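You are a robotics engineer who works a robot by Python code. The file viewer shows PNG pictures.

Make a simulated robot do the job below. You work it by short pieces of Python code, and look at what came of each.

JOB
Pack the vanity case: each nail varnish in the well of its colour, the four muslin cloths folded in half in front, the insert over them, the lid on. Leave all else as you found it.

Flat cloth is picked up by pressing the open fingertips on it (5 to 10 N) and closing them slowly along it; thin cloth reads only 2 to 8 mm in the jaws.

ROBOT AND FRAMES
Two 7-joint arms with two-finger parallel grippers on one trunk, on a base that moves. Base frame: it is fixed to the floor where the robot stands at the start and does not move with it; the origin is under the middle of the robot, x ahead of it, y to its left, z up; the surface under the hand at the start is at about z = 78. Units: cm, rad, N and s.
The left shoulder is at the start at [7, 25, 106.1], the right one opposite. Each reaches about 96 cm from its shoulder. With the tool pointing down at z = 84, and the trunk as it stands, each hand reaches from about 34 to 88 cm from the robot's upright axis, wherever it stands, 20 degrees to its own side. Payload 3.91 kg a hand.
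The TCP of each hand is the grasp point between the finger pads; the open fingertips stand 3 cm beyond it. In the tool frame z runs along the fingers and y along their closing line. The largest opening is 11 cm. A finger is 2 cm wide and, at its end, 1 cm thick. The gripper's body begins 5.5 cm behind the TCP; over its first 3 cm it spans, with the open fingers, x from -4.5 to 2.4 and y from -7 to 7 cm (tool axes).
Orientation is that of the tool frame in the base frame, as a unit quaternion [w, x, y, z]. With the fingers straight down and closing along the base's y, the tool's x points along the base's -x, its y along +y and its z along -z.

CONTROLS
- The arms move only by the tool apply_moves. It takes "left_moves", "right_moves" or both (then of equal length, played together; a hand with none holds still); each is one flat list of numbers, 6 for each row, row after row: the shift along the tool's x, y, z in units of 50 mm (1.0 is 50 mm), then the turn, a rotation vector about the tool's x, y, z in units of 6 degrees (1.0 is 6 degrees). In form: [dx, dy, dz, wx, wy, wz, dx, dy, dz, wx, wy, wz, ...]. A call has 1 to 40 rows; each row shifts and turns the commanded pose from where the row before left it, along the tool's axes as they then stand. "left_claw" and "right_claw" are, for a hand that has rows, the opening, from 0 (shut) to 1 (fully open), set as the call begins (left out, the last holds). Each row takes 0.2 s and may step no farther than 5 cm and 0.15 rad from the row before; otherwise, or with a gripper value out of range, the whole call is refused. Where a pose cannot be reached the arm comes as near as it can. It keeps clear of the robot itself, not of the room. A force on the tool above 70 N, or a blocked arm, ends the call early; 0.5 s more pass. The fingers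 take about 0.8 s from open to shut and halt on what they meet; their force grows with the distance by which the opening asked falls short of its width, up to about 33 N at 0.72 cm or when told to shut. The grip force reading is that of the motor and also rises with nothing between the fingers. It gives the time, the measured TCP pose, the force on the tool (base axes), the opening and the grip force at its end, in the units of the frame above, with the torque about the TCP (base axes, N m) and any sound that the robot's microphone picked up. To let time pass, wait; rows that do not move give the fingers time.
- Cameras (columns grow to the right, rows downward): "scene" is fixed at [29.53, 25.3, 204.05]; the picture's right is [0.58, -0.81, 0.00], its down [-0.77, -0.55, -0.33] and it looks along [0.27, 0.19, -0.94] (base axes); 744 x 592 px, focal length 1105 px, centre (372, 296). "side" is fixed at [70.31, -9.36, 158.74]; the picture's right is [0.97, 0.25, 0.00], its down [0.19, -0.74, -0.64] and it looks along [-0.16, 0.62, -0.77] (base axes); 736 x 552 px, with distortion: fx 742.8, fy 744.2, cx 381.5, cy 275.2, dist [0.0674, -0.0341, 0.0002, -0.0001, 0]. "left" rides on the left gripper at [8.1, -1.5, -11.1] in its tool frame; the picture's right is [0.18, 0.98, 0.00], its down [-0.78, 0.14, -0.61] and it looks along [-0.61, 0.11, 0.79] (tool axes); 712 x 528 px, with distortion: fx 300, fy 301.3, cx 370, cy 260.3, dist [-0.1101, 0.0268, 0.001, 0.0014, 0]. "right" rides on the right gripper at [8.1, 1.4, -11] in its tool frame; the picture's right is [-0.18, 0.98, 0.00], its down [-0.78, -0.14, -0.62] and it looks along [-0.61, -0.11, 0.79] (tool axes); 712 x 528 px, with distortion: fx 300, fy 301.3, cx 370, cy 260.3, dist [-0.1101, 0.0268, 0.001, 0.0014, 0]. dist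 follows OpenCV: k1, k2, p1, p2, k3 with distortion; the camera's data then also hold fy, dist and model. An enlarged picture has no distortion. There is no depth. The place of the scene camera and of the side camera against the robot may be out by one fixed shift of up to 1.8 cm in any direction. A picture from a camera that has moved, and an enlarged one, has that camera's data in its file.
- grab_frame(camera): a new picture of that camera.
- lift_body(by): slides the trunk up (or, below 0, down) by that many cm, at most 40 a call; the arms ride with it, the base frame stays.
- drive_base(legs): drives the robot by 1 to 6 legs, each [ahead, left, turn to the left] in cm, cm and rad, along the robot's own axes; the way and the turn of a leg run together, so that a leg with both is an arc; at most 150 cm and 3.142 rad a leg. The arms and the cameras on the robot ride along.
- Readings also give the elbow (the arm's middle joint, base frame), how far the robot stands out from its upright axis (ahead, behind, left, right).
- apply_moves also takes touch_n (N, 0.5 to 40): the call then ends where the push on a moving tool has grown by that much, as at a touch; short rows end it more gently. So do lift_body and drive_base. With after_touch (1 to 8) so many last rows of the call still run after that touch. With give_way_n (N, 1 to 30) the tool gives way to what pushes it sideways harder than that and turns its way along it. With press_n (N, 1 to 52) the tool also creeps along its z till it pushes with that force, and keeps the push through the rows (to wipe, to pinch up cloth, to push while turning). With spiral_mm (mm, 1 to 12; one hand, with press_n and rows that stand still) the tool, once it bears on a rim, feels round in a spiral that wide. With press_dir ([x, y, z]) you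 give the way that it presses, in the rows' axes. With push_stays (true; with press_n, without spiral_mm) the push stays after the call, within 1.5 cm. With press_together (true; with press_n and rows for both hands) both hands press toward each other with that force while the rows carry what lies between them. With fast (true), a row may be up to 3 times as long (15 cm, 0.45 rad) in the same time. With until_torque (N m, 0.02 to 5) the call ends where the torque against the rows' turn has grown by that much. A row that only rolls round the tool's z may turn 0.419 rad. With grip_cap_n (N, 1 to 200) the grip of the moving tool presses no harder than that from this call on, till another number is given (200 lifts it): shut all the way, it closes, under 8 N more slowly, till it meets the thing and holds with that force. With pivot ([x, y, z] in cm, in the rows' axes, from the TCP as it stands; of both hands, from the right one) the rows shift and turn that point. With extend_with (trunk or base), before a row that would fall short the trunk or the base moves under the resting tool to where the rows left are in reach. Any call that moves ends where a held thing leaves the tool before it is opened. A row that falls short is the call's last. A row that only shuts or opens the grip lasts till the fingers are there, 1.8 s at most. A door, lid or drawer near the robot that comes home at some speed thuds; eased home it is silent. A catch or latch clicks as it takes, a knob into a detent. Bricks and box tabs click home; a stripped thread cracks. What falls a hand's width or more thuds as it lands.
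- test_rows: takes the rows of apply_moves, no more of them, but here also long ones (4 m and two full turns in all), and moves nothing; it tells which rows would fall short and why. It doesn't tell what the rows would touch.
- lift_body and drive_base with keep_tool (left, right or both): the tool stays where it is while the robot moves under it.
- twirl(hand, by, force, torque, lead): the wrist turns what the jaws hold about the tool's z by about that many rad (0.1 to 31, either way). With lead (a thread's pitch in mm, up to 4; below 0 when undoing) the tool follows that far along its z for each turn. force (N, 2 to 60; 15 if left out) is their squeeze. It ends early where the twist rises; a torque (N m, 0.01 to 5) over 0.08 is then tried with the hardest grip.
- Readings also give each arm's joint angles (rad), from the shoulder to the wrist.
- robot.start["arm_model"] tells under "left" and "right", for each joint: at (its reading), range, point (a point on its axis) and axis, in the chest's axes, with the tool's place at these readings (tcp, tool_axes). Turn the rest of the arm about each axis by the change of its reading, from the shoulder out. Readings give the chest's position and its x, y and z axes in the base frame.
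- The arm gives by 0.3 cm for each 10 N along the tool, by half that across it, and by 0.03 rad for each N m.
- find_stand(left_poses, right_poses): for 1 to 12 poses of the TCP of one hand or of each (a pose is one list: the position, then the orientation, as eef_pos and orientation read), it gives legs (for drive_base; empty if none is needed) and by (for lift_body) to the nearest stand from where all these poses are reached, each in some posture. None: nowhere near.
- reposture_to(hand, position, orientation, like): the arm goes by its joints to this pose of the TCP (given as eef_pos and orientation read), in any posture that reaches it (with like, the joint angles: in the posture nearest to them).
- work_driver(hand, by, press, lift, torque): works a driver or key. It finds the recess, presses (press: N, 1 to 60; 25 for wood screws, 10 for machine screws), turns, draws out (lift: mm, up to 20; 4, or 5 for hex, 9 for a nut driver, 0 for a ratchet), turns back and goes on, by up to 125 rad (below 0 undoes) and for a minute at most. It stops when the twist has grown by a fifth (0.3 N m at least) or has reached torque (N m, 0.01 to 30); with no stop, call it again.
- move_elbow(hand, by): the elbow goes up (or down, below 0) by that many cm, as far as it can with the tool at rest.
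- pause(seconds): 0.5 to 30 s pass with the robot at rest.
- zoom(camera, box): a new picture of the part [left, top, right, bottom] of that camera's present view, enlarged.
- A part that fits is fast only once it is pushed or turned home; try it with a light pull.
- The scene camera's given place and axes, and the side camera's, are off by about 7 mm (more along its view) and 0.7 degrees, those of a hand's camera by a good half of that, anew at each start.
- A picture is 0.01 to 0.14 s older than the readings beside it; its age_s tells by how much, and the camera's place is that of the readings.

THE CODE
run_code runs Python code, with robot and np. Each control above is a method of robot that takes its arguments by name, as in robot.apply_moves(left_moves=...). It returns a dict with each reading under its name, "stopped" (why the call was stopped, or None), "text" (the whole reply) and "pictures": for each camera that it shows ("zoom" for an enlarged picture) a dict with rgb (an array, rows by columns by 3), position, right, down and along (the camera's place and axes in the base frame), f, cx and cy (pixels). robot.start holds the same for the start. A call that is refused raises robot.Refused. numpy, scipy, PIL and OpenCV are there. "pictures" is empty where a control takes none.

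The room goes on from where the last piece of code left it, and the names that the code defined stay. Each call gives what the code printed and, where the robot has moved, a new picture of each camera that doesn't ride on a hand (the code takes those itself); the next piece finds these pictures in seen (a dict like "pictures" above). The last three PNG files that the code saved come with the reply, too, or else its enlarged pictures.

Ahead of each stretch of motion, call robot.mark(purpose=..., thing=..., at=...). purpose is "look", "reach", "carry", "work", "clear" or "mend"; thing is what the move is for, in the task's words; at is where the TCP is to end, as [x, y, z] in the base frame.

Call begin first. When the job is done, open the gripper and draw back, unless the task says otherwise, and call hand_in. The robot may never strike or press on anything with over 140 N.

Request:
begin()

```text
The code runs in /workdir/runs/start0.
t: 0.0
left_eef_pos: [37.23, 40.91, 99.19]
left_orientation: [-0.003, -0.004, 1.0, 0.0]
left_contact_force: [0.0, 0.0, 0.0]
left_wrist_torque: [0.0, 0.0, 0.0]
left_gripper_width: 10.99
left_gripper_force: 0.1
left_joint angles: [2.602, 1.501, -2.234, 2.276, 1.862, -1.81, 0.798]
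left_elbow: [10.31, 64.8, 109.2]
right_eef_pos: [56.1, 4.0, 103.06]
right_orientation: [0.0, 0.003, 1.0, 0.002]
right_contact_force: [0.0, 0.0, 0.0]
right_wrist_torque: [0.0, 0.0, 0.0]
right_gripper_width: 10.99
right_gripper_force: 0.0
right_joint angles: [1.838, 0.209, -1.499, 1.511, -1.316, 1.703, -1.806]
right_elbow: [45.09, -31.3, 116.69]
trunk travel left (down, up): [-49.6, 44.4]
robot x, y, heading: [-0.36, -0.26, -0.001]
stands out: [61.0, 29.0, 72.0, 38.0]
chest position: [0.34, 0.18, 106.04]
chest axes: [[1.0, 0.0, -0.0033], [0.0, 1.0, -0.0017], [0.0033, 0.0017, 1.0]]
at 0 s; pictures: scene, side
```

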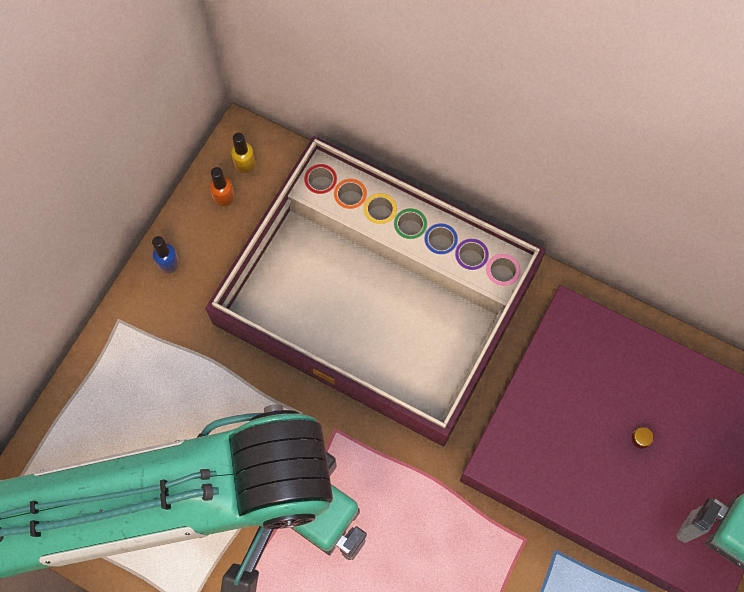

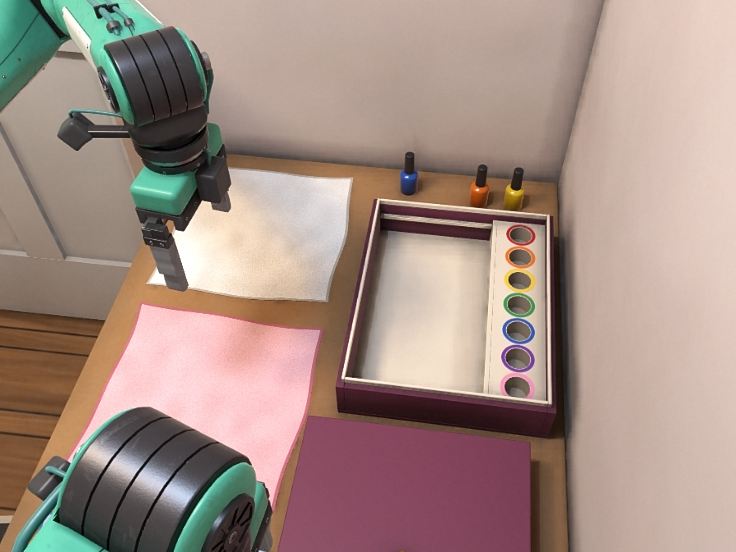

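```python
from PIL import Image
import cv2, json
print(robot.start.keys())
print(robot.start['arm_model'])
def save(p,name):
    Image.fromarray(p['rgb']).save(name)
pl=robot.grab_frame(camera='left'); pr=robot.grab_frame(camera='right')
print(pl['text'])
for k,v in pl['pictures']['left'].items():
    if k!='rgb': print(k,v)
save(pl['pictures']['left'],'l0.png'); save(pr['pictures']['right'],'r0.png')
for c in ['scene','side']:
    print({k:v for k,v in robot.start['pictures'][c].items() if k!='rgb'})
```

```text
dict_keys(['stopped', 'text', 't', 'left_eef_pos', 'left_orientation', 'left_contact_force', 'left_wrist_torque', 'left_gripper_width', 'left_gripper_force', 'left_joint angles', 'left_elbow', 'right_eef_pos', 'right_orientation', 'right_contact_force', 'right_wrist_torque', 'right_gripper_width', 'right_gripper_force', 'right_joint angles', 'right_elbow', 'trunk travel left (down, up)', 'robot x, y, heading', 'stands out', 'chest position', 'chest axes', 'pictures', 'arm_model'])
{'left': {'at': [2.60246, 1.50011, -2.23385, 2.27643, 1.86279, -1.80921, 0.79709], 'range': [[-1.15192, 2.96706], [-0.40143, 2.56563], [-2.56563, 2.56563], [0.03491, 2.51327], [-2.86234, 2.86234], [-2.00713, 2.00713], [-3.00197, 3.00197]], 'point': [[6.65, 17.26, 0.08], [6.65, 24.82, 0.1], [7.09, 36.79, 0.85], [9.96, 64.6, 3.32], [19.33, 57.88, 6.66], [36.57, 40.53, 12.57], [36.57, 40.55, 7.07]], 'axis': [[0.0, -1.0, -0.0017], [-0.8598, -0.0009, 0.5107], [-0.036, -0.9974, -0.0624], [0.3641, 0.045, -0.9303], [-0.6851, 0.6896, -0.2348], [-0.7091, -0.7051, -0.0022], [-0.0006, -0.0026, 1.0]], 'slides': [False, False, False, False, False, False, False], 'tcp': [36.58, 40.58, -6.43], 'tool_axes': [[-1.0, -0.0089, -0.0006], [-0.0089, 1.0, 0.0026], [0.0006, 0.0026, -1.0]]}, 'right': {'at': [1.8387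, 0.20874, -1.49994, 1.5118, -1.3165, 1.70274, -1.80694], 'range': [[-1.15192, 2.96706], [-0.40143, 2.56563], [-2.56563, 2.56563], [0.03491, 2.51327], [-2.86234, 2.86234], [-2.00713, 2.00713], [-3.00197, 3.00197]], 'point': [[6.65, -17.62, 0.02], [6.65, -25.18, 0.01], [17.97, -27.67, 3.15], [44.72, -31.53, 10.73], [49.36, -20.68, 12.9], [55.29, 3.52, 16.43], [55.32, 3.56, 10.93]], 'axis': [[0.0, -1.0, -0.0017], [0.2678, 0.0017, -0.9635], [0.9426, -0.2076, 0.2617], [-0.2813, -0.0709, 0.957], [0.2353, 0.9617, 0.1405], [-0.9712, 0.2384, -0.0049], [0.0069, 0.0076, -0.9999]], 'slides': [False, False, False, False, False, False, False], 'tcp': [55.42, 3.66, -2.57], 'tool_axes': [[-1.0, 0.0045, -0.0068], [0.0044, 1.0, 0.0076], [0.0069, 0.0076, -0.9999]]}}
taken
position [ 29.22  39.36 110.24]
right [-1.871e-01  9.824e-01 -5.000e-04]
down [0.7776 0.1484 0.611 ]
along [ 0.6003  0.1139 -0.7917]
f 300.0
cx 370.0
cy 260.3
fy 301.3
dist [-0.1101  0.0268  0.001   0.0014  0.    ]
model radial
age_s 0.029
{'position': array([ 29.53,  25.3 , 204.05]), 'right': array([ 0.5801, -0.8145,  0.    ]), 'down': array([-0.7685, -0.5473, -0.3315]), 'along': array([ 0.27  ,  0.1923, -0.9435]), 'f': 1104.7, 'cx': 372.0, 'cy': 296.0, 'age_s': 0.014}
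{'position': array([ 70.31,  -9.36, 158.74]), 'right': array([0.968 , 0.2508, 0.    ]), 'down': array([ 0.1925, -0.743 , -0.641 ]), 'along': array([-0.1608,  0.6205, -0.7675]), 'f': 742.8, 'cx': 381.5, 'cy': 275.2, 'fy': 744.2, 'dist': array([ 0.0674, -0.0341,  0.0002, -0.0001,  0.    ]), 'model': 'radial', 'age_s': 0.014}
at 0 s; pictures: l0.png, r0.png
```

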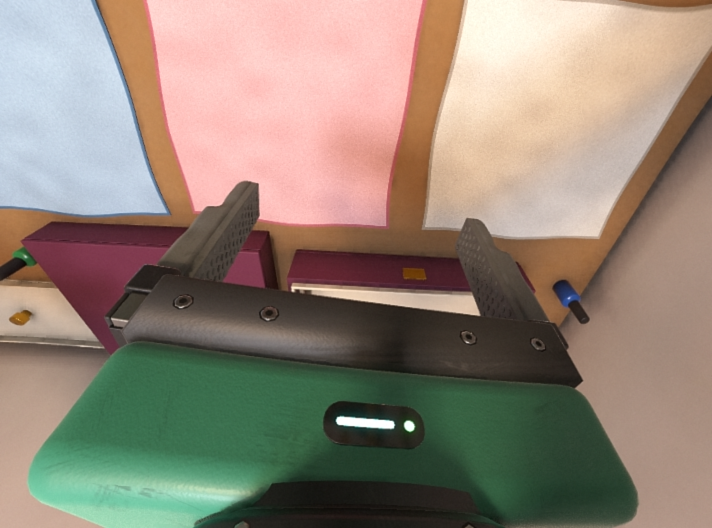

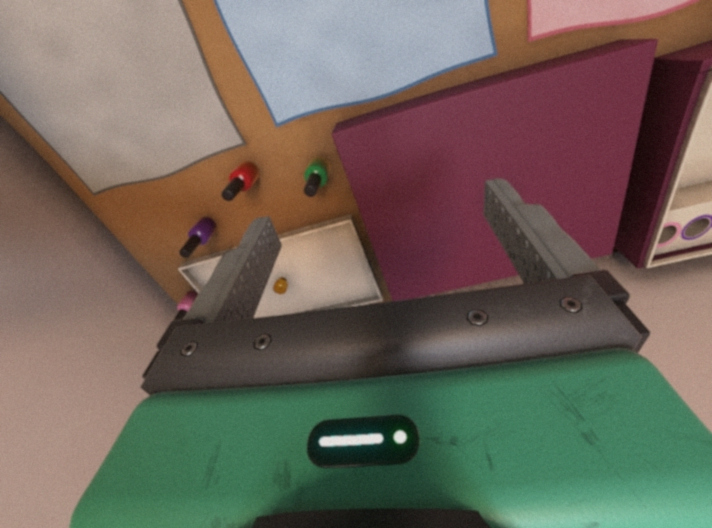

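```python
def K_of(p):
    return np.array([[p['f'],0,p['cx']],[0,p.get('fy',p['f']),p['cy']],[0,0,1.]]), np.array(p.get('dist',np.zeros(5)),float)
def R_of(p): return np.array([p['right'],p['down'],p['along']],float)
def ray(p,u,v):
    K,d=K_of(p)
    x=cv2.undistortPointsIter(np.array([[[u,v]]],float),K,d,None,None,(cv2.TERM_CRITERIA_COUNT|cv2.TERM_CRITERIA_EPS,100,1e-9))[0,0]
    r=R_of(p).T@np.array([x[0],x[1],1.]); return np.array(p['position'],float), r/np.linalg.norm(r)
def onz(p,u,v,z):
    o,r=ray(p,u,v); return o+r*(z-o[2])/r[2]
def proj(p,P):
    P=np.asarray(P,float); sh=P.shape[:-1]; P=P.reshape(-1,3)
    c=(P-p['position'])@R_of(p).T
    K,d=K_of(p)
    x=c[:,0]/c[:,2]; y=c[:,1]/c[:,2]; r2=x*x+y*y
    rad=1+d[0]*r2+d[1]*r2**2+d[4]*r2**3
    xd=x*rad+2*d[2]*x*y+d[3]*(r2+2*x*x); yd=y*rad+d[2]*(r2+2*y*y)+2*d[3]*x*y
    uv=np.stack([K[0,0]*xd+K[0,2],K[1,1]*yd+K[1,2]],-1)
    uv[(c[:,2]<=0)|(r2>4)]=-1e4
    return uv.reshape(sh+(2,))
def tri(obs):
    A=np.zeros((3,3));b=np.zeros(3);rs=[]
    for p,u,v in obs:
        o,r=ray(p,u,v); M=np.eye(3)-np.outer(r,r); A+=M; b+=M@o; rs.append((o,M))
    X=np.linalg.solve(A,b); return X,[round(float(np.linalg.norm(M@(X-o))),2) for o,M in rs]
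def ortho(p,z,x0,x1,y0,y1,s=10,name=None,grid=5):
    # up = +x, left = +y
    xs=x1-np.arange(int((x1-x0)*s))/s; ys=y1-np.arange(int((y1-y0)*s))/s
    X,Y=np.meshgrid(xs,ys,indexing='ij'); uv=proj(p,np.stack([X,Y,np.full_like(X,z)],-1)).astype(np.float32)
    im=cv2.remap(np.ascontiguousarray(p['rgb']),uv[...,0],uv[...,1],cv2.INTER_CUBIC)
    if grid:
        ov=im.copy()
        for x in np.arange(np.ceil(x0/grid)*grid,x1,grid):
            r=int(round((x1-x)*s)); cv2.line(ov,(0,r),(im.shape[1],r),(0,255,255),1)
        for y in np.arange(np.ceil(y0/grid)*grid,y1,grid):
            c=int(round((y1-y)*s)); cv2.line(ov,(c,0),(c,im.shape[0]),(0,255,255),1)
        im=cv2.addWeighted(ov,0.35,im,0.65,0)
        for x in np.arange(np.ceil(x0/grid)*grid,x1,grid):
            cv2.putText(im,'%g'%x,(0,int((x1-x)*s)-2),0,0.4,(0,255,0),1)
        for y in np.arange(np.ceil(y0/grid)*grid,y1,grid):
            cv2.putText(im,'%g'%y,(int((y1-y)*s)+1,12),0,0.4,(0,255,0),1)
    if name: Image.fromarray(im).save(name)
    return im
S0=robot.start['pictures']['scene']; D0=robot.start['pictures']['side']; L0=pl['pictures']['left']; R0=pr['pictures']['right']
ortho(S0,78,15,100,-20,100,9,'o1.png'); ortho(D0,78,15,100,-20,100,9,'o2.png')
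a=ortho(L0,78,10,100,-70,100,7); b=ortho(R0,78,10,100,-70,100,7)
Image.fromarray(np.vstack([a,b])).save('o3.png')
```

```text
at 0 s; pictures: o1.png, o2.png, o3.png
```

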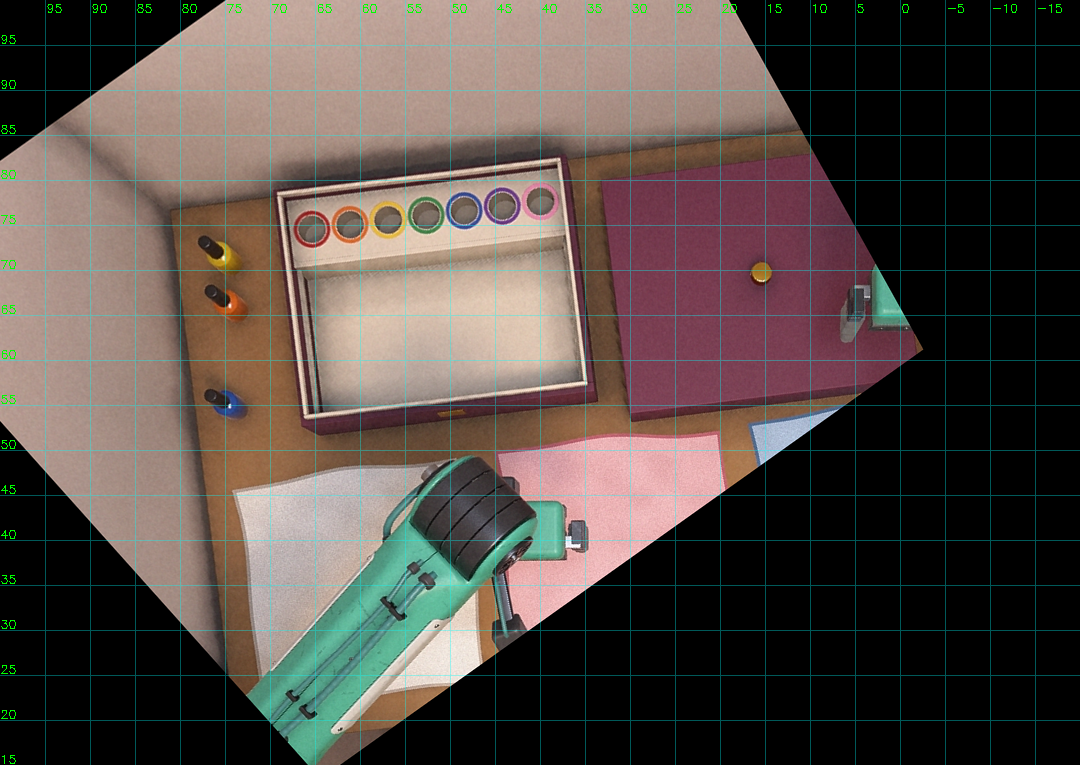

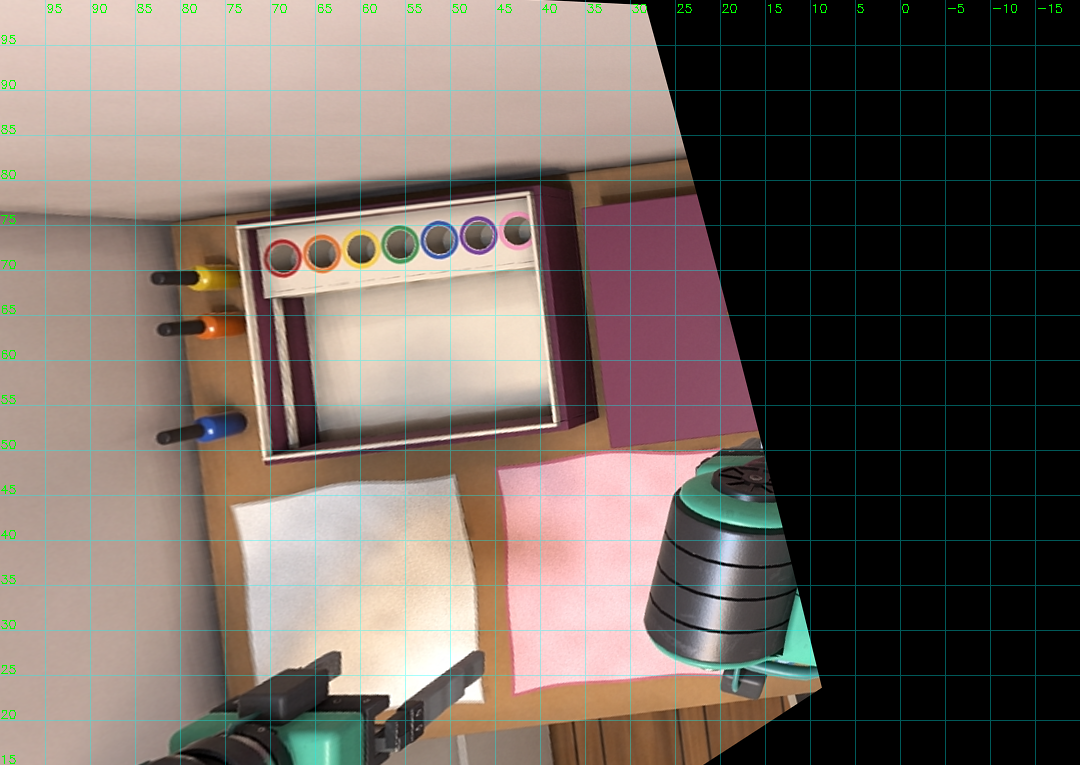

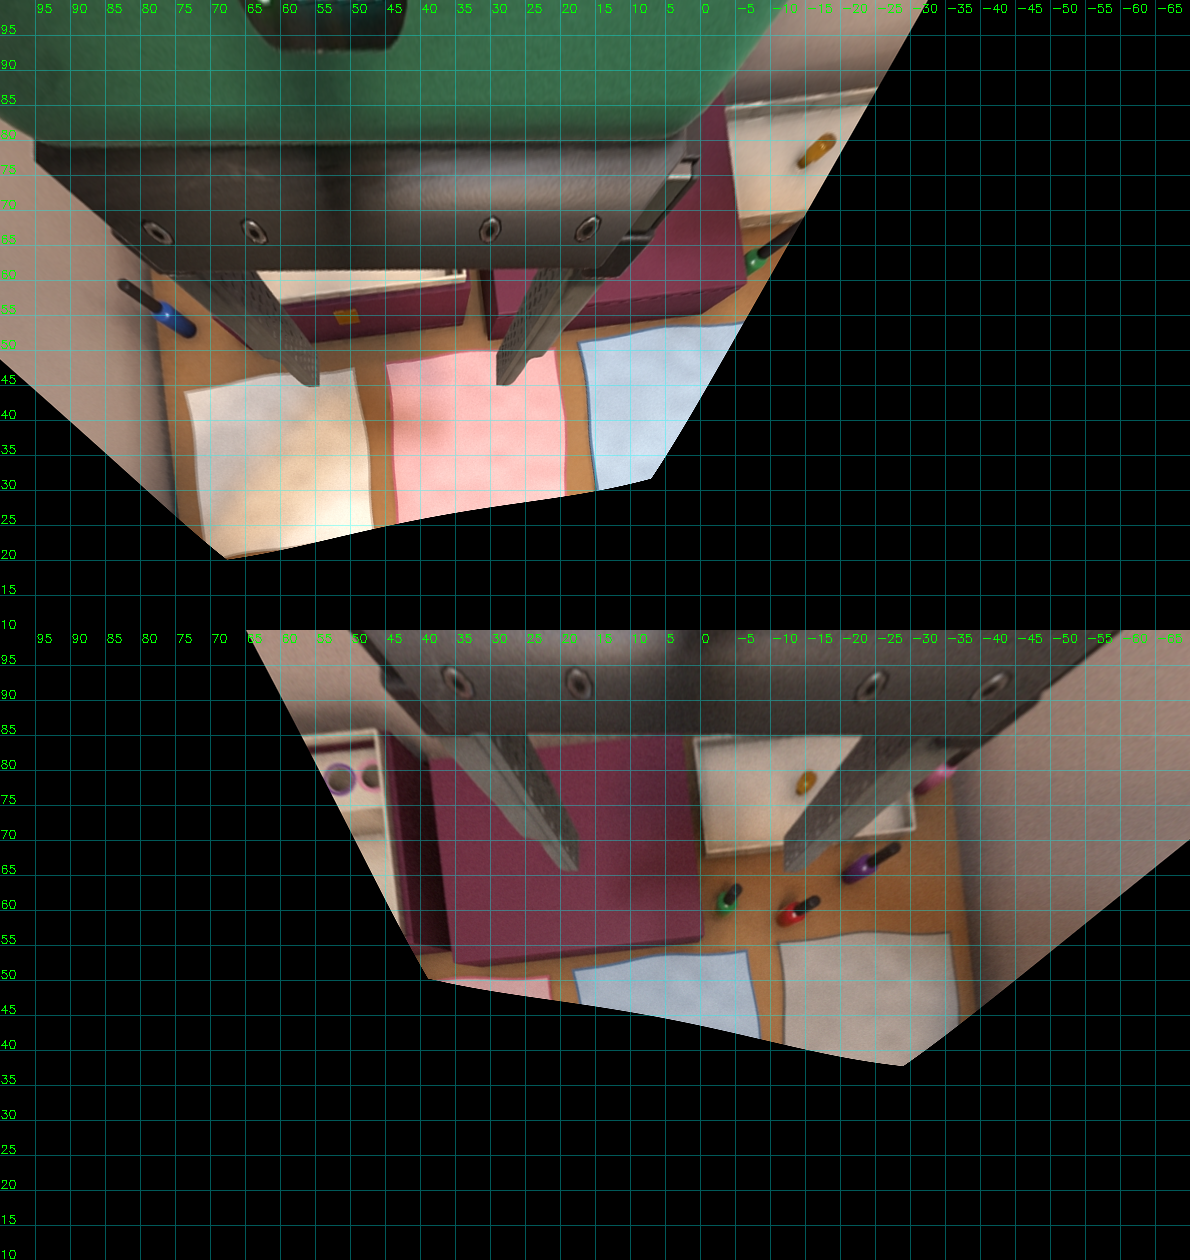

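```python
z1=robot.zoom(camera='scene',box=[190,120,560,450])['pictures']['zoom']
z2=robot.zoom(camera='side',box=[320,140,580,450])['pictures']['zoom']
z3=robot.zoom(camera='right',box=[140,110,420,340])['pictures']['zoom']
print(z1['rgb'].shape,z2['rgb'].shape,z3['rgb'].shape)
save(z1,'z1.png');save(z2,'z2.png');save(z3,'z3.png')
```

```text
(592, 744, 3) (550, 736, 3) (526, 712, 3)
at 0 s; pictures: z1.png, z2.png, z3.png
```

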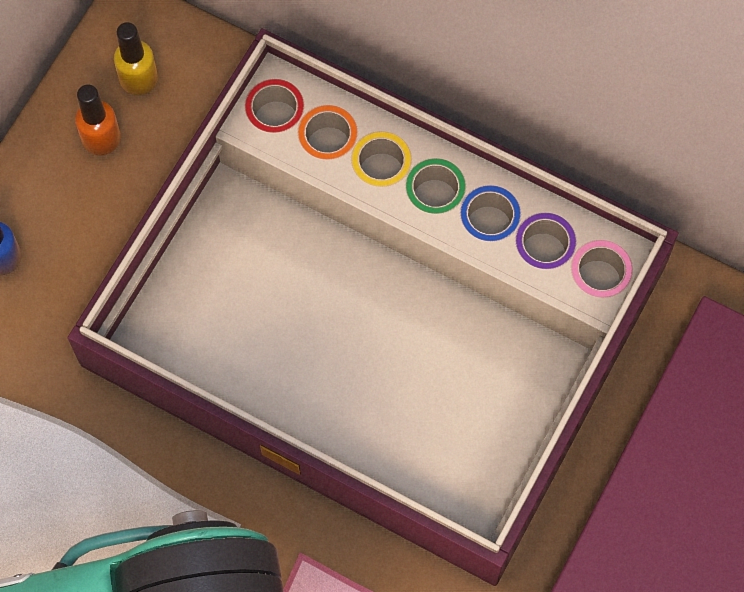

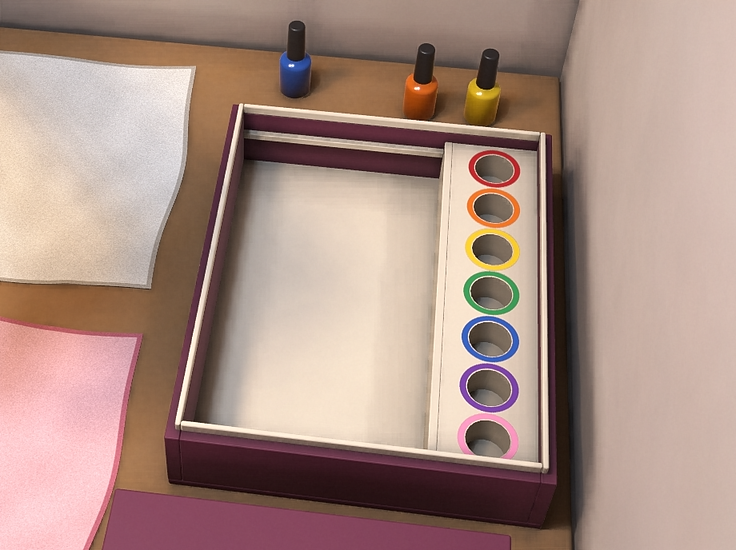

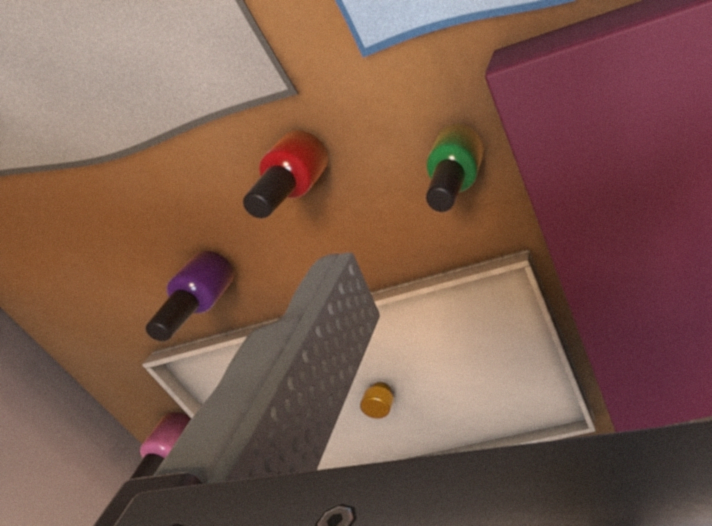

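```python
def zm(cam,box,name=None):
    p=robot.zoom(camera=cam,box=[float(b) for b in box])['pictures']['zoom']
    if name: save(p,name)
    return p
za=zm('side',[20,0,300,310],'z1.png')
zb=zm('scene',[170,380,420,592],'z2.png')
zc=zm('side',[0,300,340,552],'z3.png')
print({k:v for k,v in za.items() if k!='rgb'})
for uv in [(5,310),(100,318)]: print(onz(D0,*uv,0))
for uv in [(230,156),(556,181),(567,540),(143,250),(10,500)]: print(onz(D0,*uv,78))
for uv in [(232,102),(0,455),(744,345)]: print(onz(S0,*uv,78))
```

```text
{'position': array([ 70.31,  -9.36, 158.74]), 'right': array([0.968 , 0.2508, 0.    ]), 'down': array([ 0.1925, -0.743 , -0.641 ]), 'along': array([-0.1608,  0.6205, -0.7675]), 'f': 1331.7, 'cx': 674.0, 'cy': 488.1, 'age_s': 0.014}
[-56.23412071  82.4690946    0.        ]
[-31.04348679  86.19668216   0.        ]
[23.21058561 74.14859557 78.        ]
[75.16985882 81.50057086 78.        ]
[82.1775811  24.87644219 78.        ]
[18.78350854 51.85210674 78.        ]
[21.4927623  14.00583492 78.        ]
[76.72192653 81.0625294  78.        ]
[24.95767085 74.61604009 78.        ]
[86.26108838 11.32258633 78.        ]
at 0 s; pictures: z1.png, z2.png, z3.png
```

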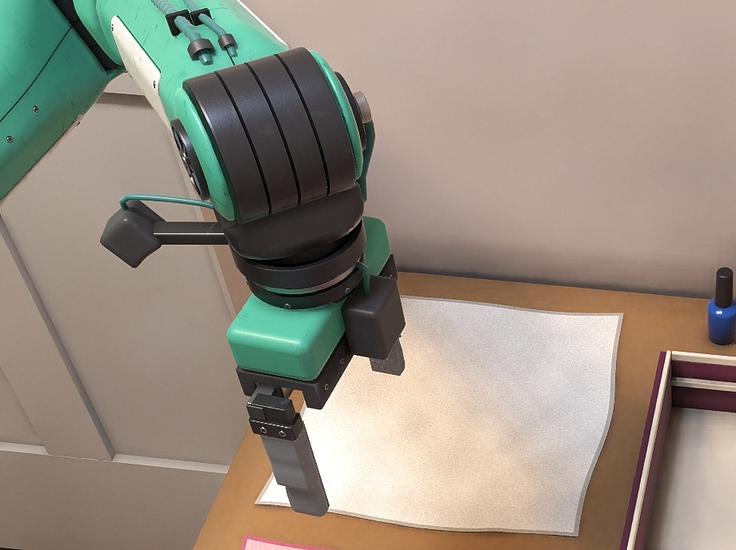

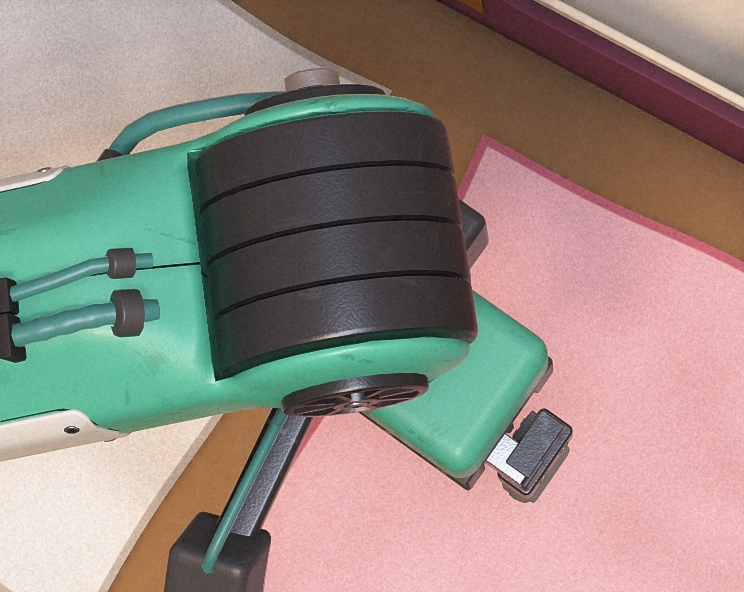

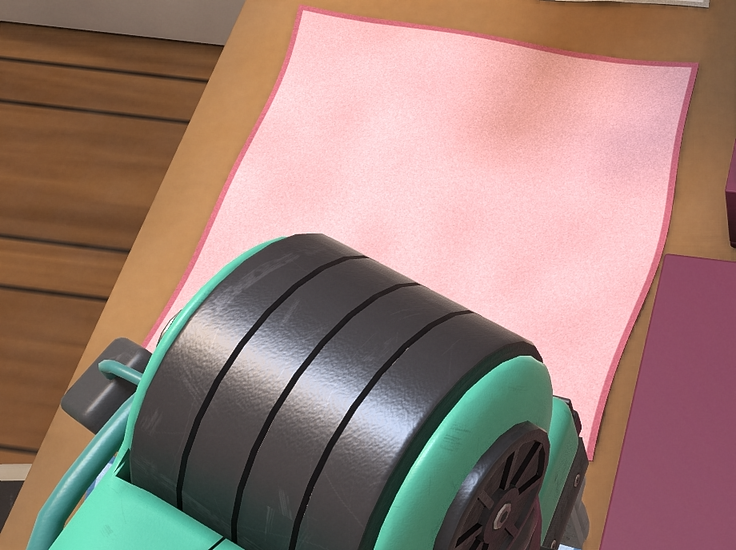

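```python
def crop(cam,u,v,half=20,out=240):
    # zoomed crop, as its own camera
    z=zm(cam,[u-half*1.4,v-half*1.05,u+half*1.4,v+half*1.05])
    return z
def recam(p,P,fov_cm,n=240):
    # virtual crop of picture p about the 3D point P
    uv=proj(p,P); d=np.dot(np.asarray(P)-p['position'],p['along']); h=fov_cm/2*p['f']/d
    s=n/(2*h); M=np.array([[s,0,n/2-s*uv[0]],[0,s,n/2-s*uv[1]]])
    return cv2.warpAffine(p['rgb'],M,(n,n),flags=cv2.INTER_CUBIC),M
def zoom_at(cam,base,P,mag=6):
    uv=proj(base,P); H,W=base['rgb'].shape[:2]
    w=W/mag/2;h=H/mag/2
    u=np.clip(uv[0],w,W-w); v=np.clip(uv[1],h,H-h)
    return zm(cam,[u-w,v-h,u+w,v+h])
def sheet(items,name,n=240,cols=5):
    tiles=[]
    for lab,im in items:
        im=im.copy()
        for t in range(0,n,20):
            L=8 if t%100 else 16
            cv2.line(im,(t,0),(t,L),(0,255,0),1); cv2.line(im,(0,t),(L,t),(0,255,0),1)
        cv2.putText(im,lab,(20,n-6),0,0.45,(0,255,255),1); tiles.append(im)
    while len(tiles)%cols: tiles.append(np.zeros((n,n,3),np.uint8))
    Image.fromarray(np.vstack([np.hstack(tiles[i:i+cols]) for i in range(0,len(tiles),cols)])).save(name)
base={'scene':S0,'side':D0,'left':L0,'right':R0}
rough={'scene':{'wFL':(118,320),'pFL':(335,432),'pFR':(526,540),'bFL':(555,551),'wNR':(199,592),'lipFL':(316,141),'lipFR':(539,251),'lipNR':(444,425),'lipNL':(213,304),'capB':(157,241),'capO':(216,172),'capY':(238,138),'lidNL':(461,479),'lidFL':(561,286),'knob':(643,436)},
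'side':{'wFL':(353,178),'wFR':(328,301),'wNR':(146,283),'pFL':(322,330),'pNL':(142,304),'lipFL':(551,217),'lipFR':(550,402),'lipNR':(343,378),'lipNL':(379,200),'capB':(410,154),'capO':(482,167),'capY':(519,170),'lidNL':(308,417),'lidFL':(530,441),'pFR':(272,513)},
'left':{'wFL':(599,238),'wFR':(423,228),'pFL':(388,227),'bFL':(170,214),'capB':(583,319),'lidNR':(22,240),'wNL':(711,8)},
'right':{'pFR':(530,40),'bFL':(496,54),'bFR':(277,124),'gFL':(244,147),'gFR':(95,194),'lidNL':(655,41),'lidNR':(333,131),'capG':(310,191),'capR':(229,194),'capP':(186,250)}}
crops={}
for cam,d in rough.items():
    items=[]
    for k,(u,v) in d.items():
        P=onz(base[cam],u,v,80); z=zoom_at(cam,base[cam],P)
        uv=proj(z,P); M=np.array([[1,0,120-round(uv[0])],[0,1,120-round(uv[1])]],float)
        im=cv2.warpAffine(z['rgb'],M,(240,240)); crops[cam,k]=(z,M,im); items.append((cam+' '+k,im))
    if cam in('scene','side'): sheet(items,'c_%s.png'%cam)
    elif cam=='left': keep=items
    else: sheet(keep+items,'c_hand.png')
```

```text
at 0 s; pictures: c_scene.png, c_side.png, c_hand.png
```

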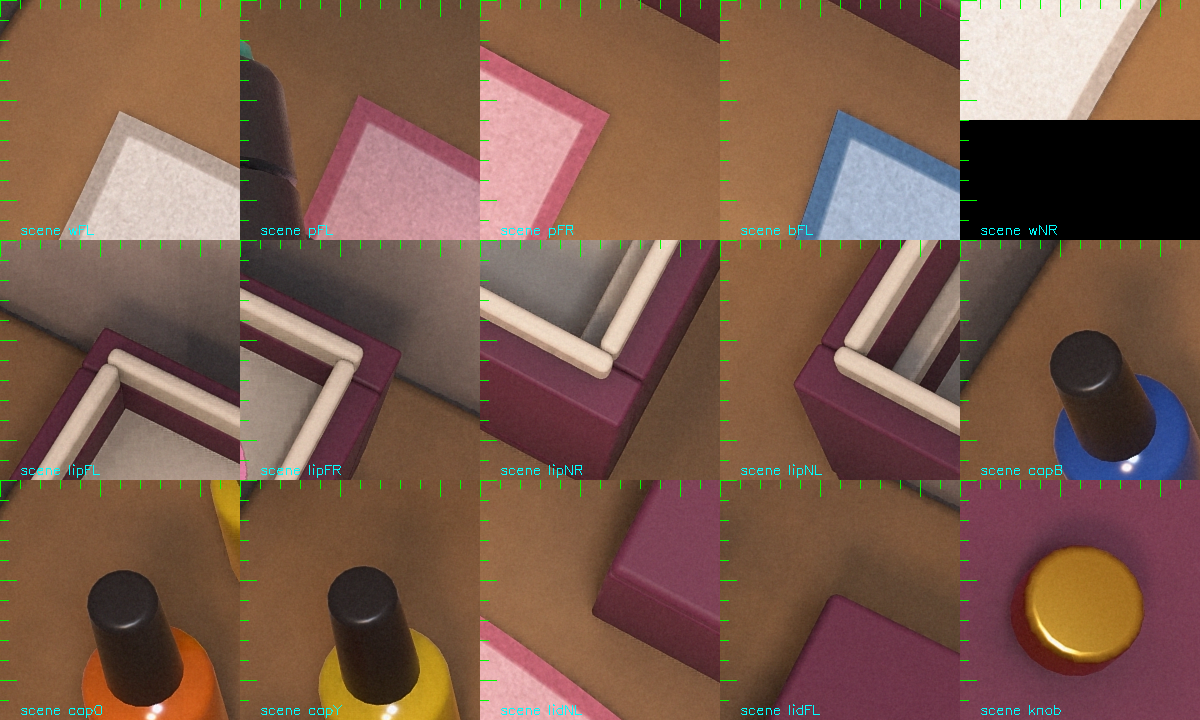

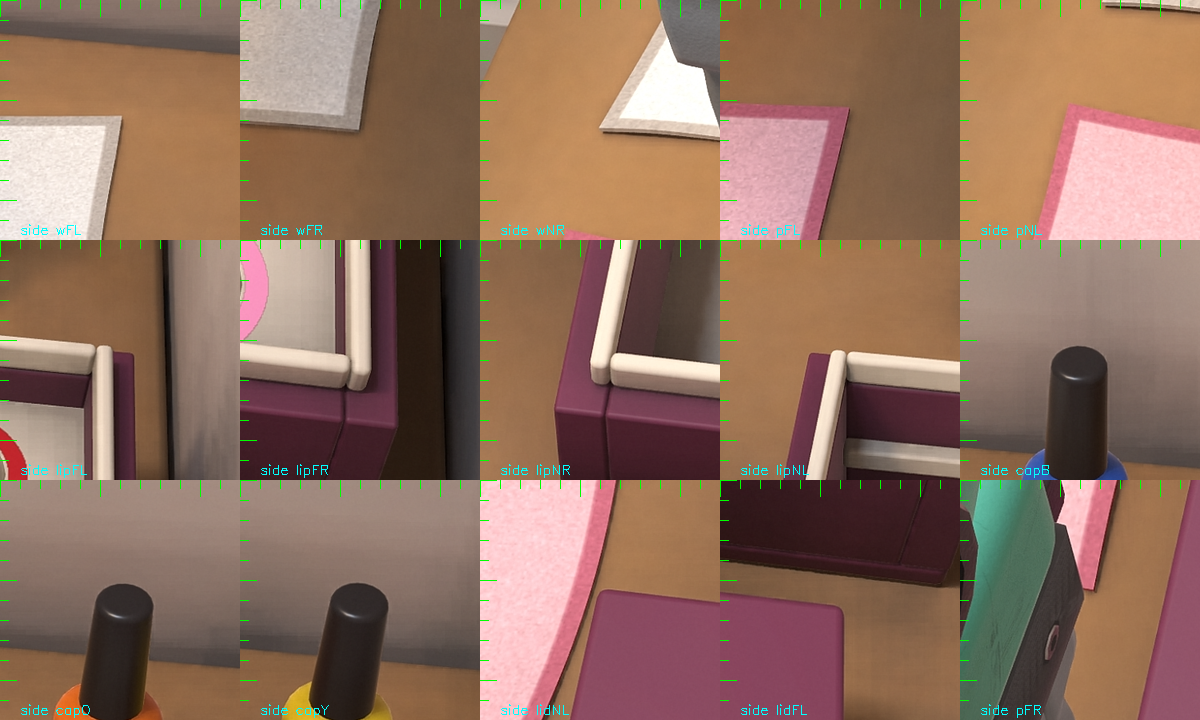

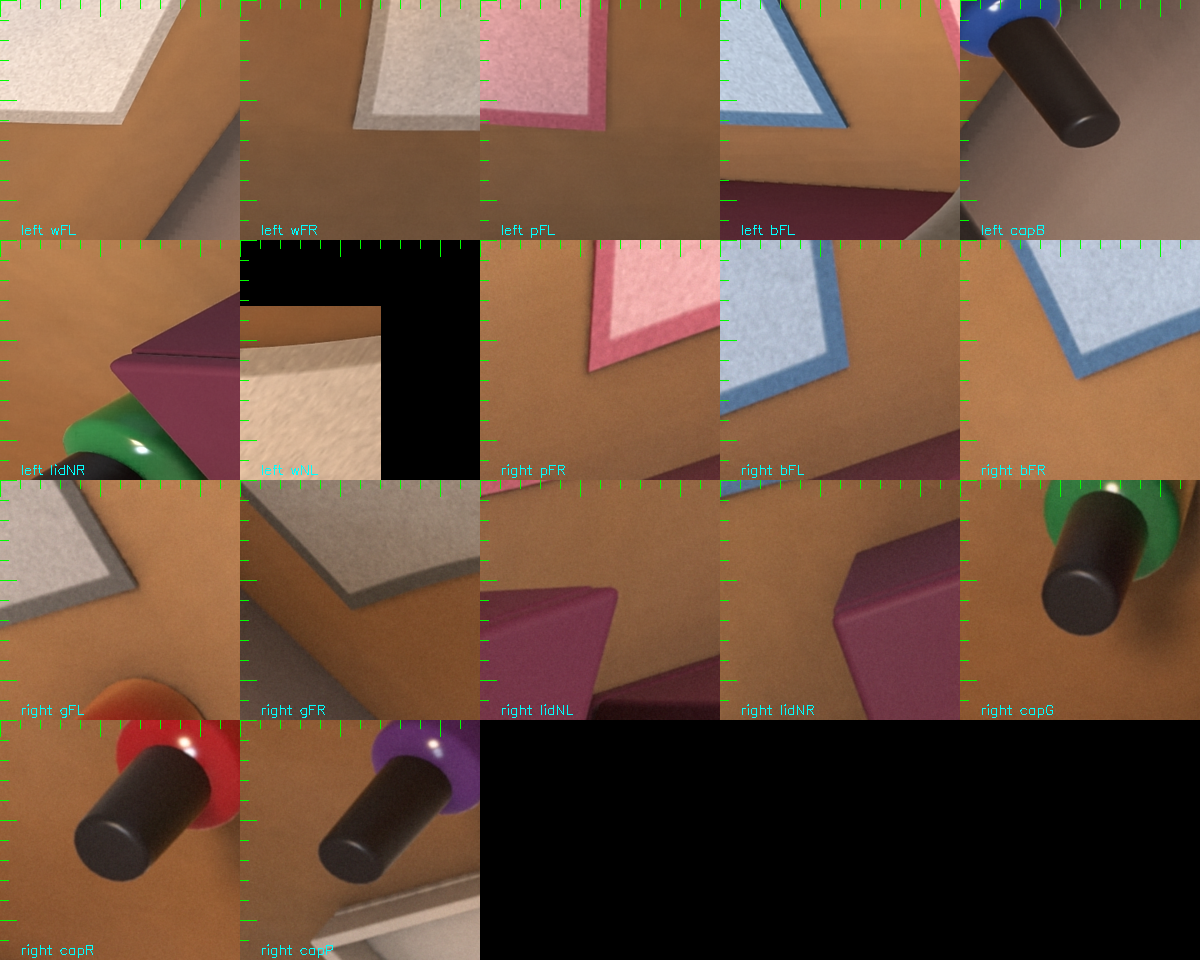

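```python
from scipy.spatial.transform import Rotation as Rot
def q2R(q): return Rot.from_quat([q[1],q[2],q[3],q[0]]).as_matrix()
def R2q(R):
    q=Rot.from_matrix(R).as_quat(); return [float(q[3]),float(q[0]),float(q[1]),float(q[2])]
picks={'scene':{'wFL':(119,111),'pFL':(359,95),'pFR':(610,115),'bFL':(838,109),'oFL':(106,327,'lipFL'),'oFR':(402,352,'lipFR'),'oNR':(618,424,'lipNR'),'oNL':(794,384,'lipNL'),'capB':(1086,361),'capO':(123,600),'capY':(363,596),'lidNL':(609,573),'lidFL':(834,593),'knob':(1084,601),
 'lipFL':(117,355),'lipFR':(354,353),'lipNR':(603,362),'lipNL':(843,355)},
'side':{'wFL':(122,116),'wFR':(360,129),'wNR':(599,128),'pFL':(850,108),'pNL':(1069,104),'oFL':(134,353,'lipFL'),'oFR':(398,425,'lipFR'),'oNR':(555,408,'lipNR'),'oNL':(809,353,'lipNL'),'capB':(1079,363),'capO':(123,601),'capY':(358,600),'lidNL':(600,589),'lidFL':(843,606),'pFR':(1095,590),
 'lipFL':(105,351),'lipFR':(361,369),'lipNR':(599,362),'lipNL':(838,356)},
'left':{'wFL':(122,124),'wFR':(353,129),'pFL':(606,131),'bFL':(848,127),'capB':(1091,131),'lidNR':(109,365)},
'right':{'pFR':(589,373),'bFL':(849,367),'bFR':(1078,379),'gFL':(138,589),'gFR':(351,609),'lidNL':(619,589),'lidNR':(833,621),'capG':(1079,603),'capR':(112,851),'capP':(351,860)}}
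OBS=[] # (group, picture, name, u, v)
for cam,d in picks.items():
    for k,t in d.items():
        z,M,_=crops[cam,t[2] if len(t)>2 else k]
        OBS.append((cam,z,k,t[0]%240-M[0,2],t[1]%240-M[1,2]))
st=robot.start
POSE0={h:(np.array(st[h+'_eef_pos']),q2R(st[h+'_orientation'])) for h in('left','right')}
def draw_finger(im,z,pose,w=11,M=None):
    p,R=pose
    for s in(-1,1):
        c=np.array([[x,s*y,zz] for zz in(3,0) for x,y in[(-1,w/2),(1,w/2),(1,w/2+1),(-1,w/2+1)]])
        uv=proj(z,p+c@R.T)
        for a,b in[(0,1),(1,2),(2,3),(3,0),(0,4),(1,5),(2,6),(3,7)]:
            cv2.line(im,tuple(np.round(uv[a]*16).astype(int)),tuple(np.round(uv[b]*16).astype(int)),(255,255,0),1,cv2.LINE_AA,4)
items=[]
for cam,h,s in[('left','left',-1),('left','left',1),('right','right',-1),('right','right',1),('side','left',-1),('side','left',1),('scene','right',1),('scene','left',-1)]:
    p,R=POSE0[h]; P=p+R@np.array([0,s*6,2])
    z=zoom_at(cam,base[cam],P,5 if cam in('left','right') else 6); im=z['rgb'].copy(); draw_finger(im,z,POSE0[h])
    uv=proj(z,P); M=np.array([[1,0,150-round(uv[0])],[0,1,150-round(uv[1])]],float)
    im=cv2.warpAffine(im,M,(300,300)); crops[cam,h+'f%d'%s]=(z,M,im); items.append(('%s %s %d'%(cam,h,s),im))
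sheet(items,'f.png',300,4)
zs=zm('scene',[295,130,530,315],'z1.png'); zd=zm('side',[400,215,650,405],'z2.png')
```

```text
at 0 s; pictures: f.png, z1.png, z2.png
```

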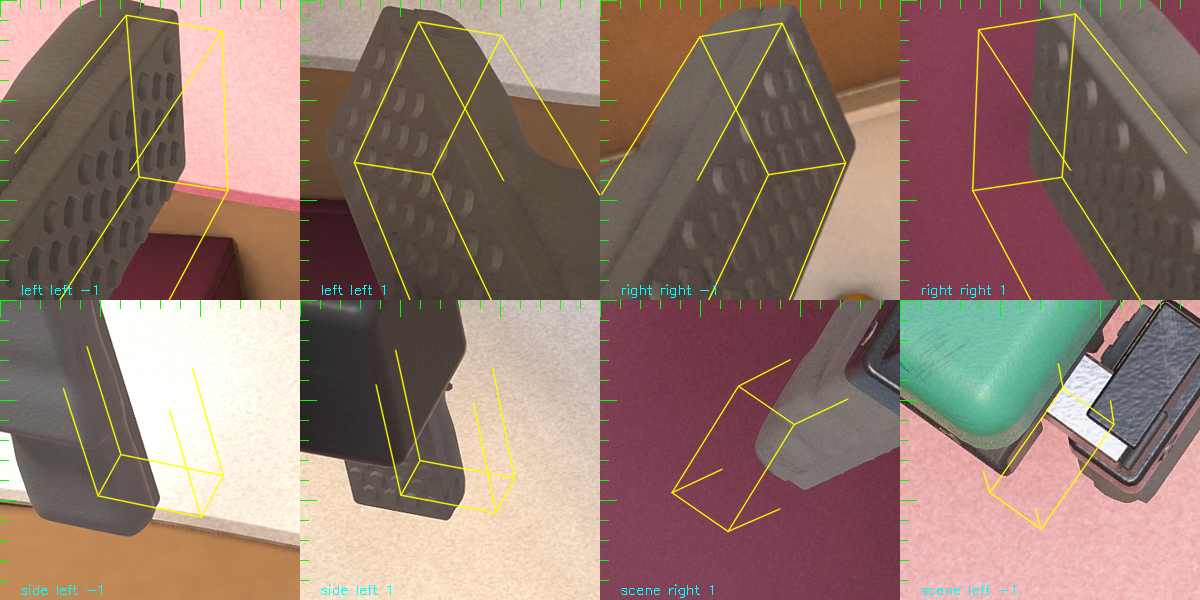

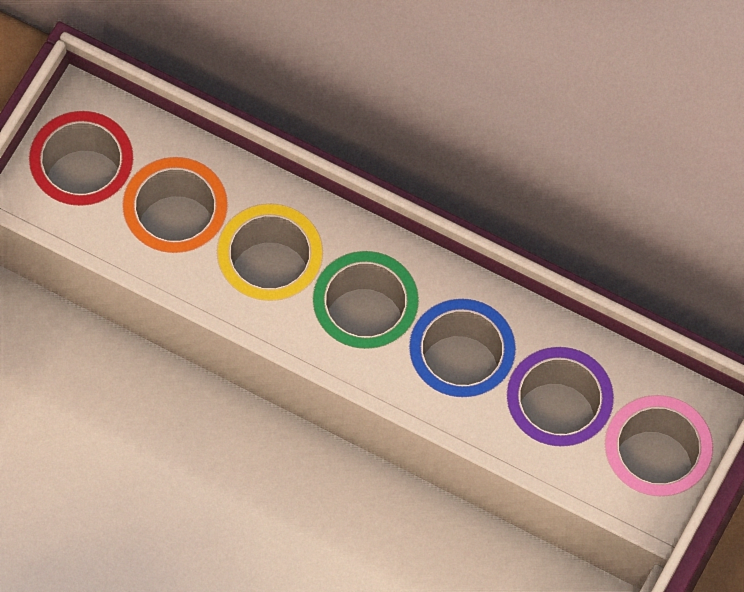

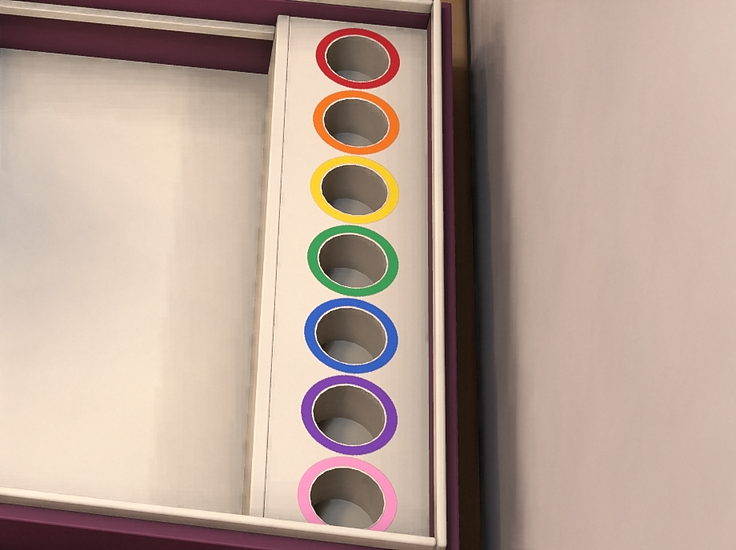

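```python
from scipy import ndimage as ndi
WN=['red','orange','yellow','green','blue','purple','pink']
def ring_fit(z,c,rmin,rmax):
    im=z['rgb'].astype(float)
    pts_o=[];pts_i=[]
    sat=(im.max(2)-im.min(2))/(im.max(2)+1)
    lab=cv2.cvtColor(z['rgb'],cv2.COLOR_RGB2LAB).astype(float)
    # ring colour = most chromatic sample on a horizontal line through the centre
    xs=np.arange(int(c[0]+rmin),int(c[0]+rmax)); ch=np.hypot(lab[int(c[1]),xs,1]-133,lab[int(c[1]),xs,2]-138)
    ref=np.median(lab[int(c[1]),xs[ch>0.7*ch.max()]],0)
    d=np.hypot(lab[...,1]-ref[1],lab[...,2]-ref[2]); m=d<0.45*np.hypot(ref[1]-133,ref[2]-138)
    for a in np.linspace(0,2*np.pi,120,endpoint=False):
        rr=np.arange(rmin*0.6,rmax,0.25); v=ndi.map_coordinates(m.astype(float),[c[1]+rr*np.sin(a),c[0]+rr*np.cos(a)],order=1)>0.5
        idx=np.nonzero(v)[0]
        if len(idx)<12: continue
        runs=np.split(idx,np.nonzero(np.diff(idx)>1)[0]+1); r=max(runs,key=len)
        if r[-1]==len(rr)-1: continue
        pts_i.append([c[0]+rr[r[0]]*np.cos(a),c[1]+rr[r[0]]*np.sin(a)]); pts_o.append([c[0]+rr[r[-1]]*np.cos(a),c[1]+rr[r[-1]]*np.sin(a)])
    return cv2.fitEllipse(np.float32(pts_i)),cv2.fitEllipse(np.float32(pts_o)),len(pts_i)
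cs=[(81,158),(175,205),(270,252),(366,299),(462,347),(560,396),(659,445)]
cd=[(358,58),(356,122),(355,189),(353,261),(351,335),(349,414),(347,497)]
for k,a,b in zip(WN,cs,cd):
    for cam,z,c in(('scene',zs,a),('side',zd,b)):
        ei,eo,n=ring_fit(z,c,30,57)
        print(k,cam,n,np.round(ei[0],1),np.round(eo[0],1),np.round(ei[1],1),np.round(eo[1],1))
        if not(cam=='side' and k=='pink'): OBS.append((cam,z,'w_'+k,ei[0][0],ei[0][1]))
fl=zm('left',[190,150,560,300],'z1.png'); fr=zm('right',[200,150,570,300],'z2.png')
```

```text
red scene 120 [ 80.7 157.7] [ 80.8 157.8] [74.7 82.4] [ 93.6 103.1]
red side 120 [357.2  58. ] [357.3  58.3] [47.7 66.8] [59.2 84. ]
orange scene 120 [174.6 204.4] [174.6 204.6] [75.3 82.6] [ 94.7 103.9]
orange side 120 [355.7 121.9] [355.7 122.1] [50.2 68.4] [62.3 86.4]
yellow scene 120 [269.4 251.6] [269.5 251.7] [75.9 82.6] [ 96.  104.3]
yellow side 120 [354.  189.2] [354.1 189.4] [52.5 70. ] [66.2 89. ]
green scene 120 [365.2 299.2] [365.2 299.4] [76.8 83.8] [ 96.5 104.6]
green side 120 [352.4 260.1] [352.4 260.3] [55.4 72.4] [69.4 91.3]
blue scene 120 [462.  347.4] [462.  347.5] [77.7 84.1] [ 97.5 105.2]
blue side 118 [350.6 337.3] [350.6 337.6] [65.5 73.2] [80.3 91.8]
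purple scene 120 [559.7 396. ] [559.8 396.1] [78.4 84.7] [ 98.3 106. ]
purple side 118 [348.9 413.8] [349. 414.] [65.1 75.7] [80.2 95.5]
pink scene 120 [658.5 445.2] [658.5 445.3] [78.2 84.9] [ 99.6 107.4]
pink side 92 [346.7 498.6] [346.8 497.5] [65.4 79.1] [ 79.5 100.5]
at 0 s; pictures: z1.png, z2.png
```

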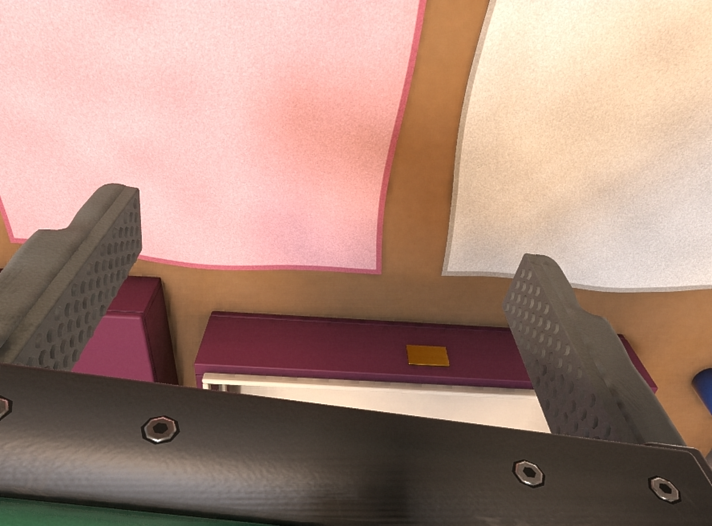

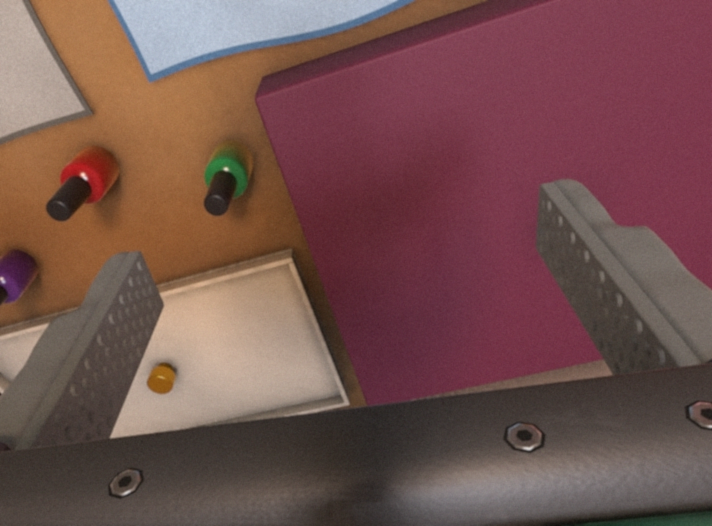

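```python
OBS=[o if not(o[0]=='side' and o[2]=='w_blue') else (o[0],o[1],o[2],350.7,335.0) for o in OBS]
rough2={'left':{'s1':(183,301),'s2':(268,314),'s3':(468,338),'s4':(538,344),'fA':(258,200),'fB':(462,232)},'right':{'s1':(189,348),'s2':(262,342),'s3':(477,317),'s4':(571,304),'fA':(273,232),'fB':(486,198)}}
items=[]
for cam,d in rough2.items():
    for k,(u,v) in d.items():
        o,r=ray(base[cam],u,v); P=o+10*r; z=zoom_at(cam,base[cam],P,5)
        uv=proj(z,P); M=np.array([[1,0,120-round(uv[0])],[0,1,120-round(uv[1])]],float)
        im=cv2.warpAffine(z['rgb'],M,(240,240)); crops[cam,k]=(z,M,im); items.append((cam+' '+k,np.uint8(255*(im/255.)**0.7)))
sheet(items,'f.png',240,4)
```

```text
at 0 s; pictures: f.png
```

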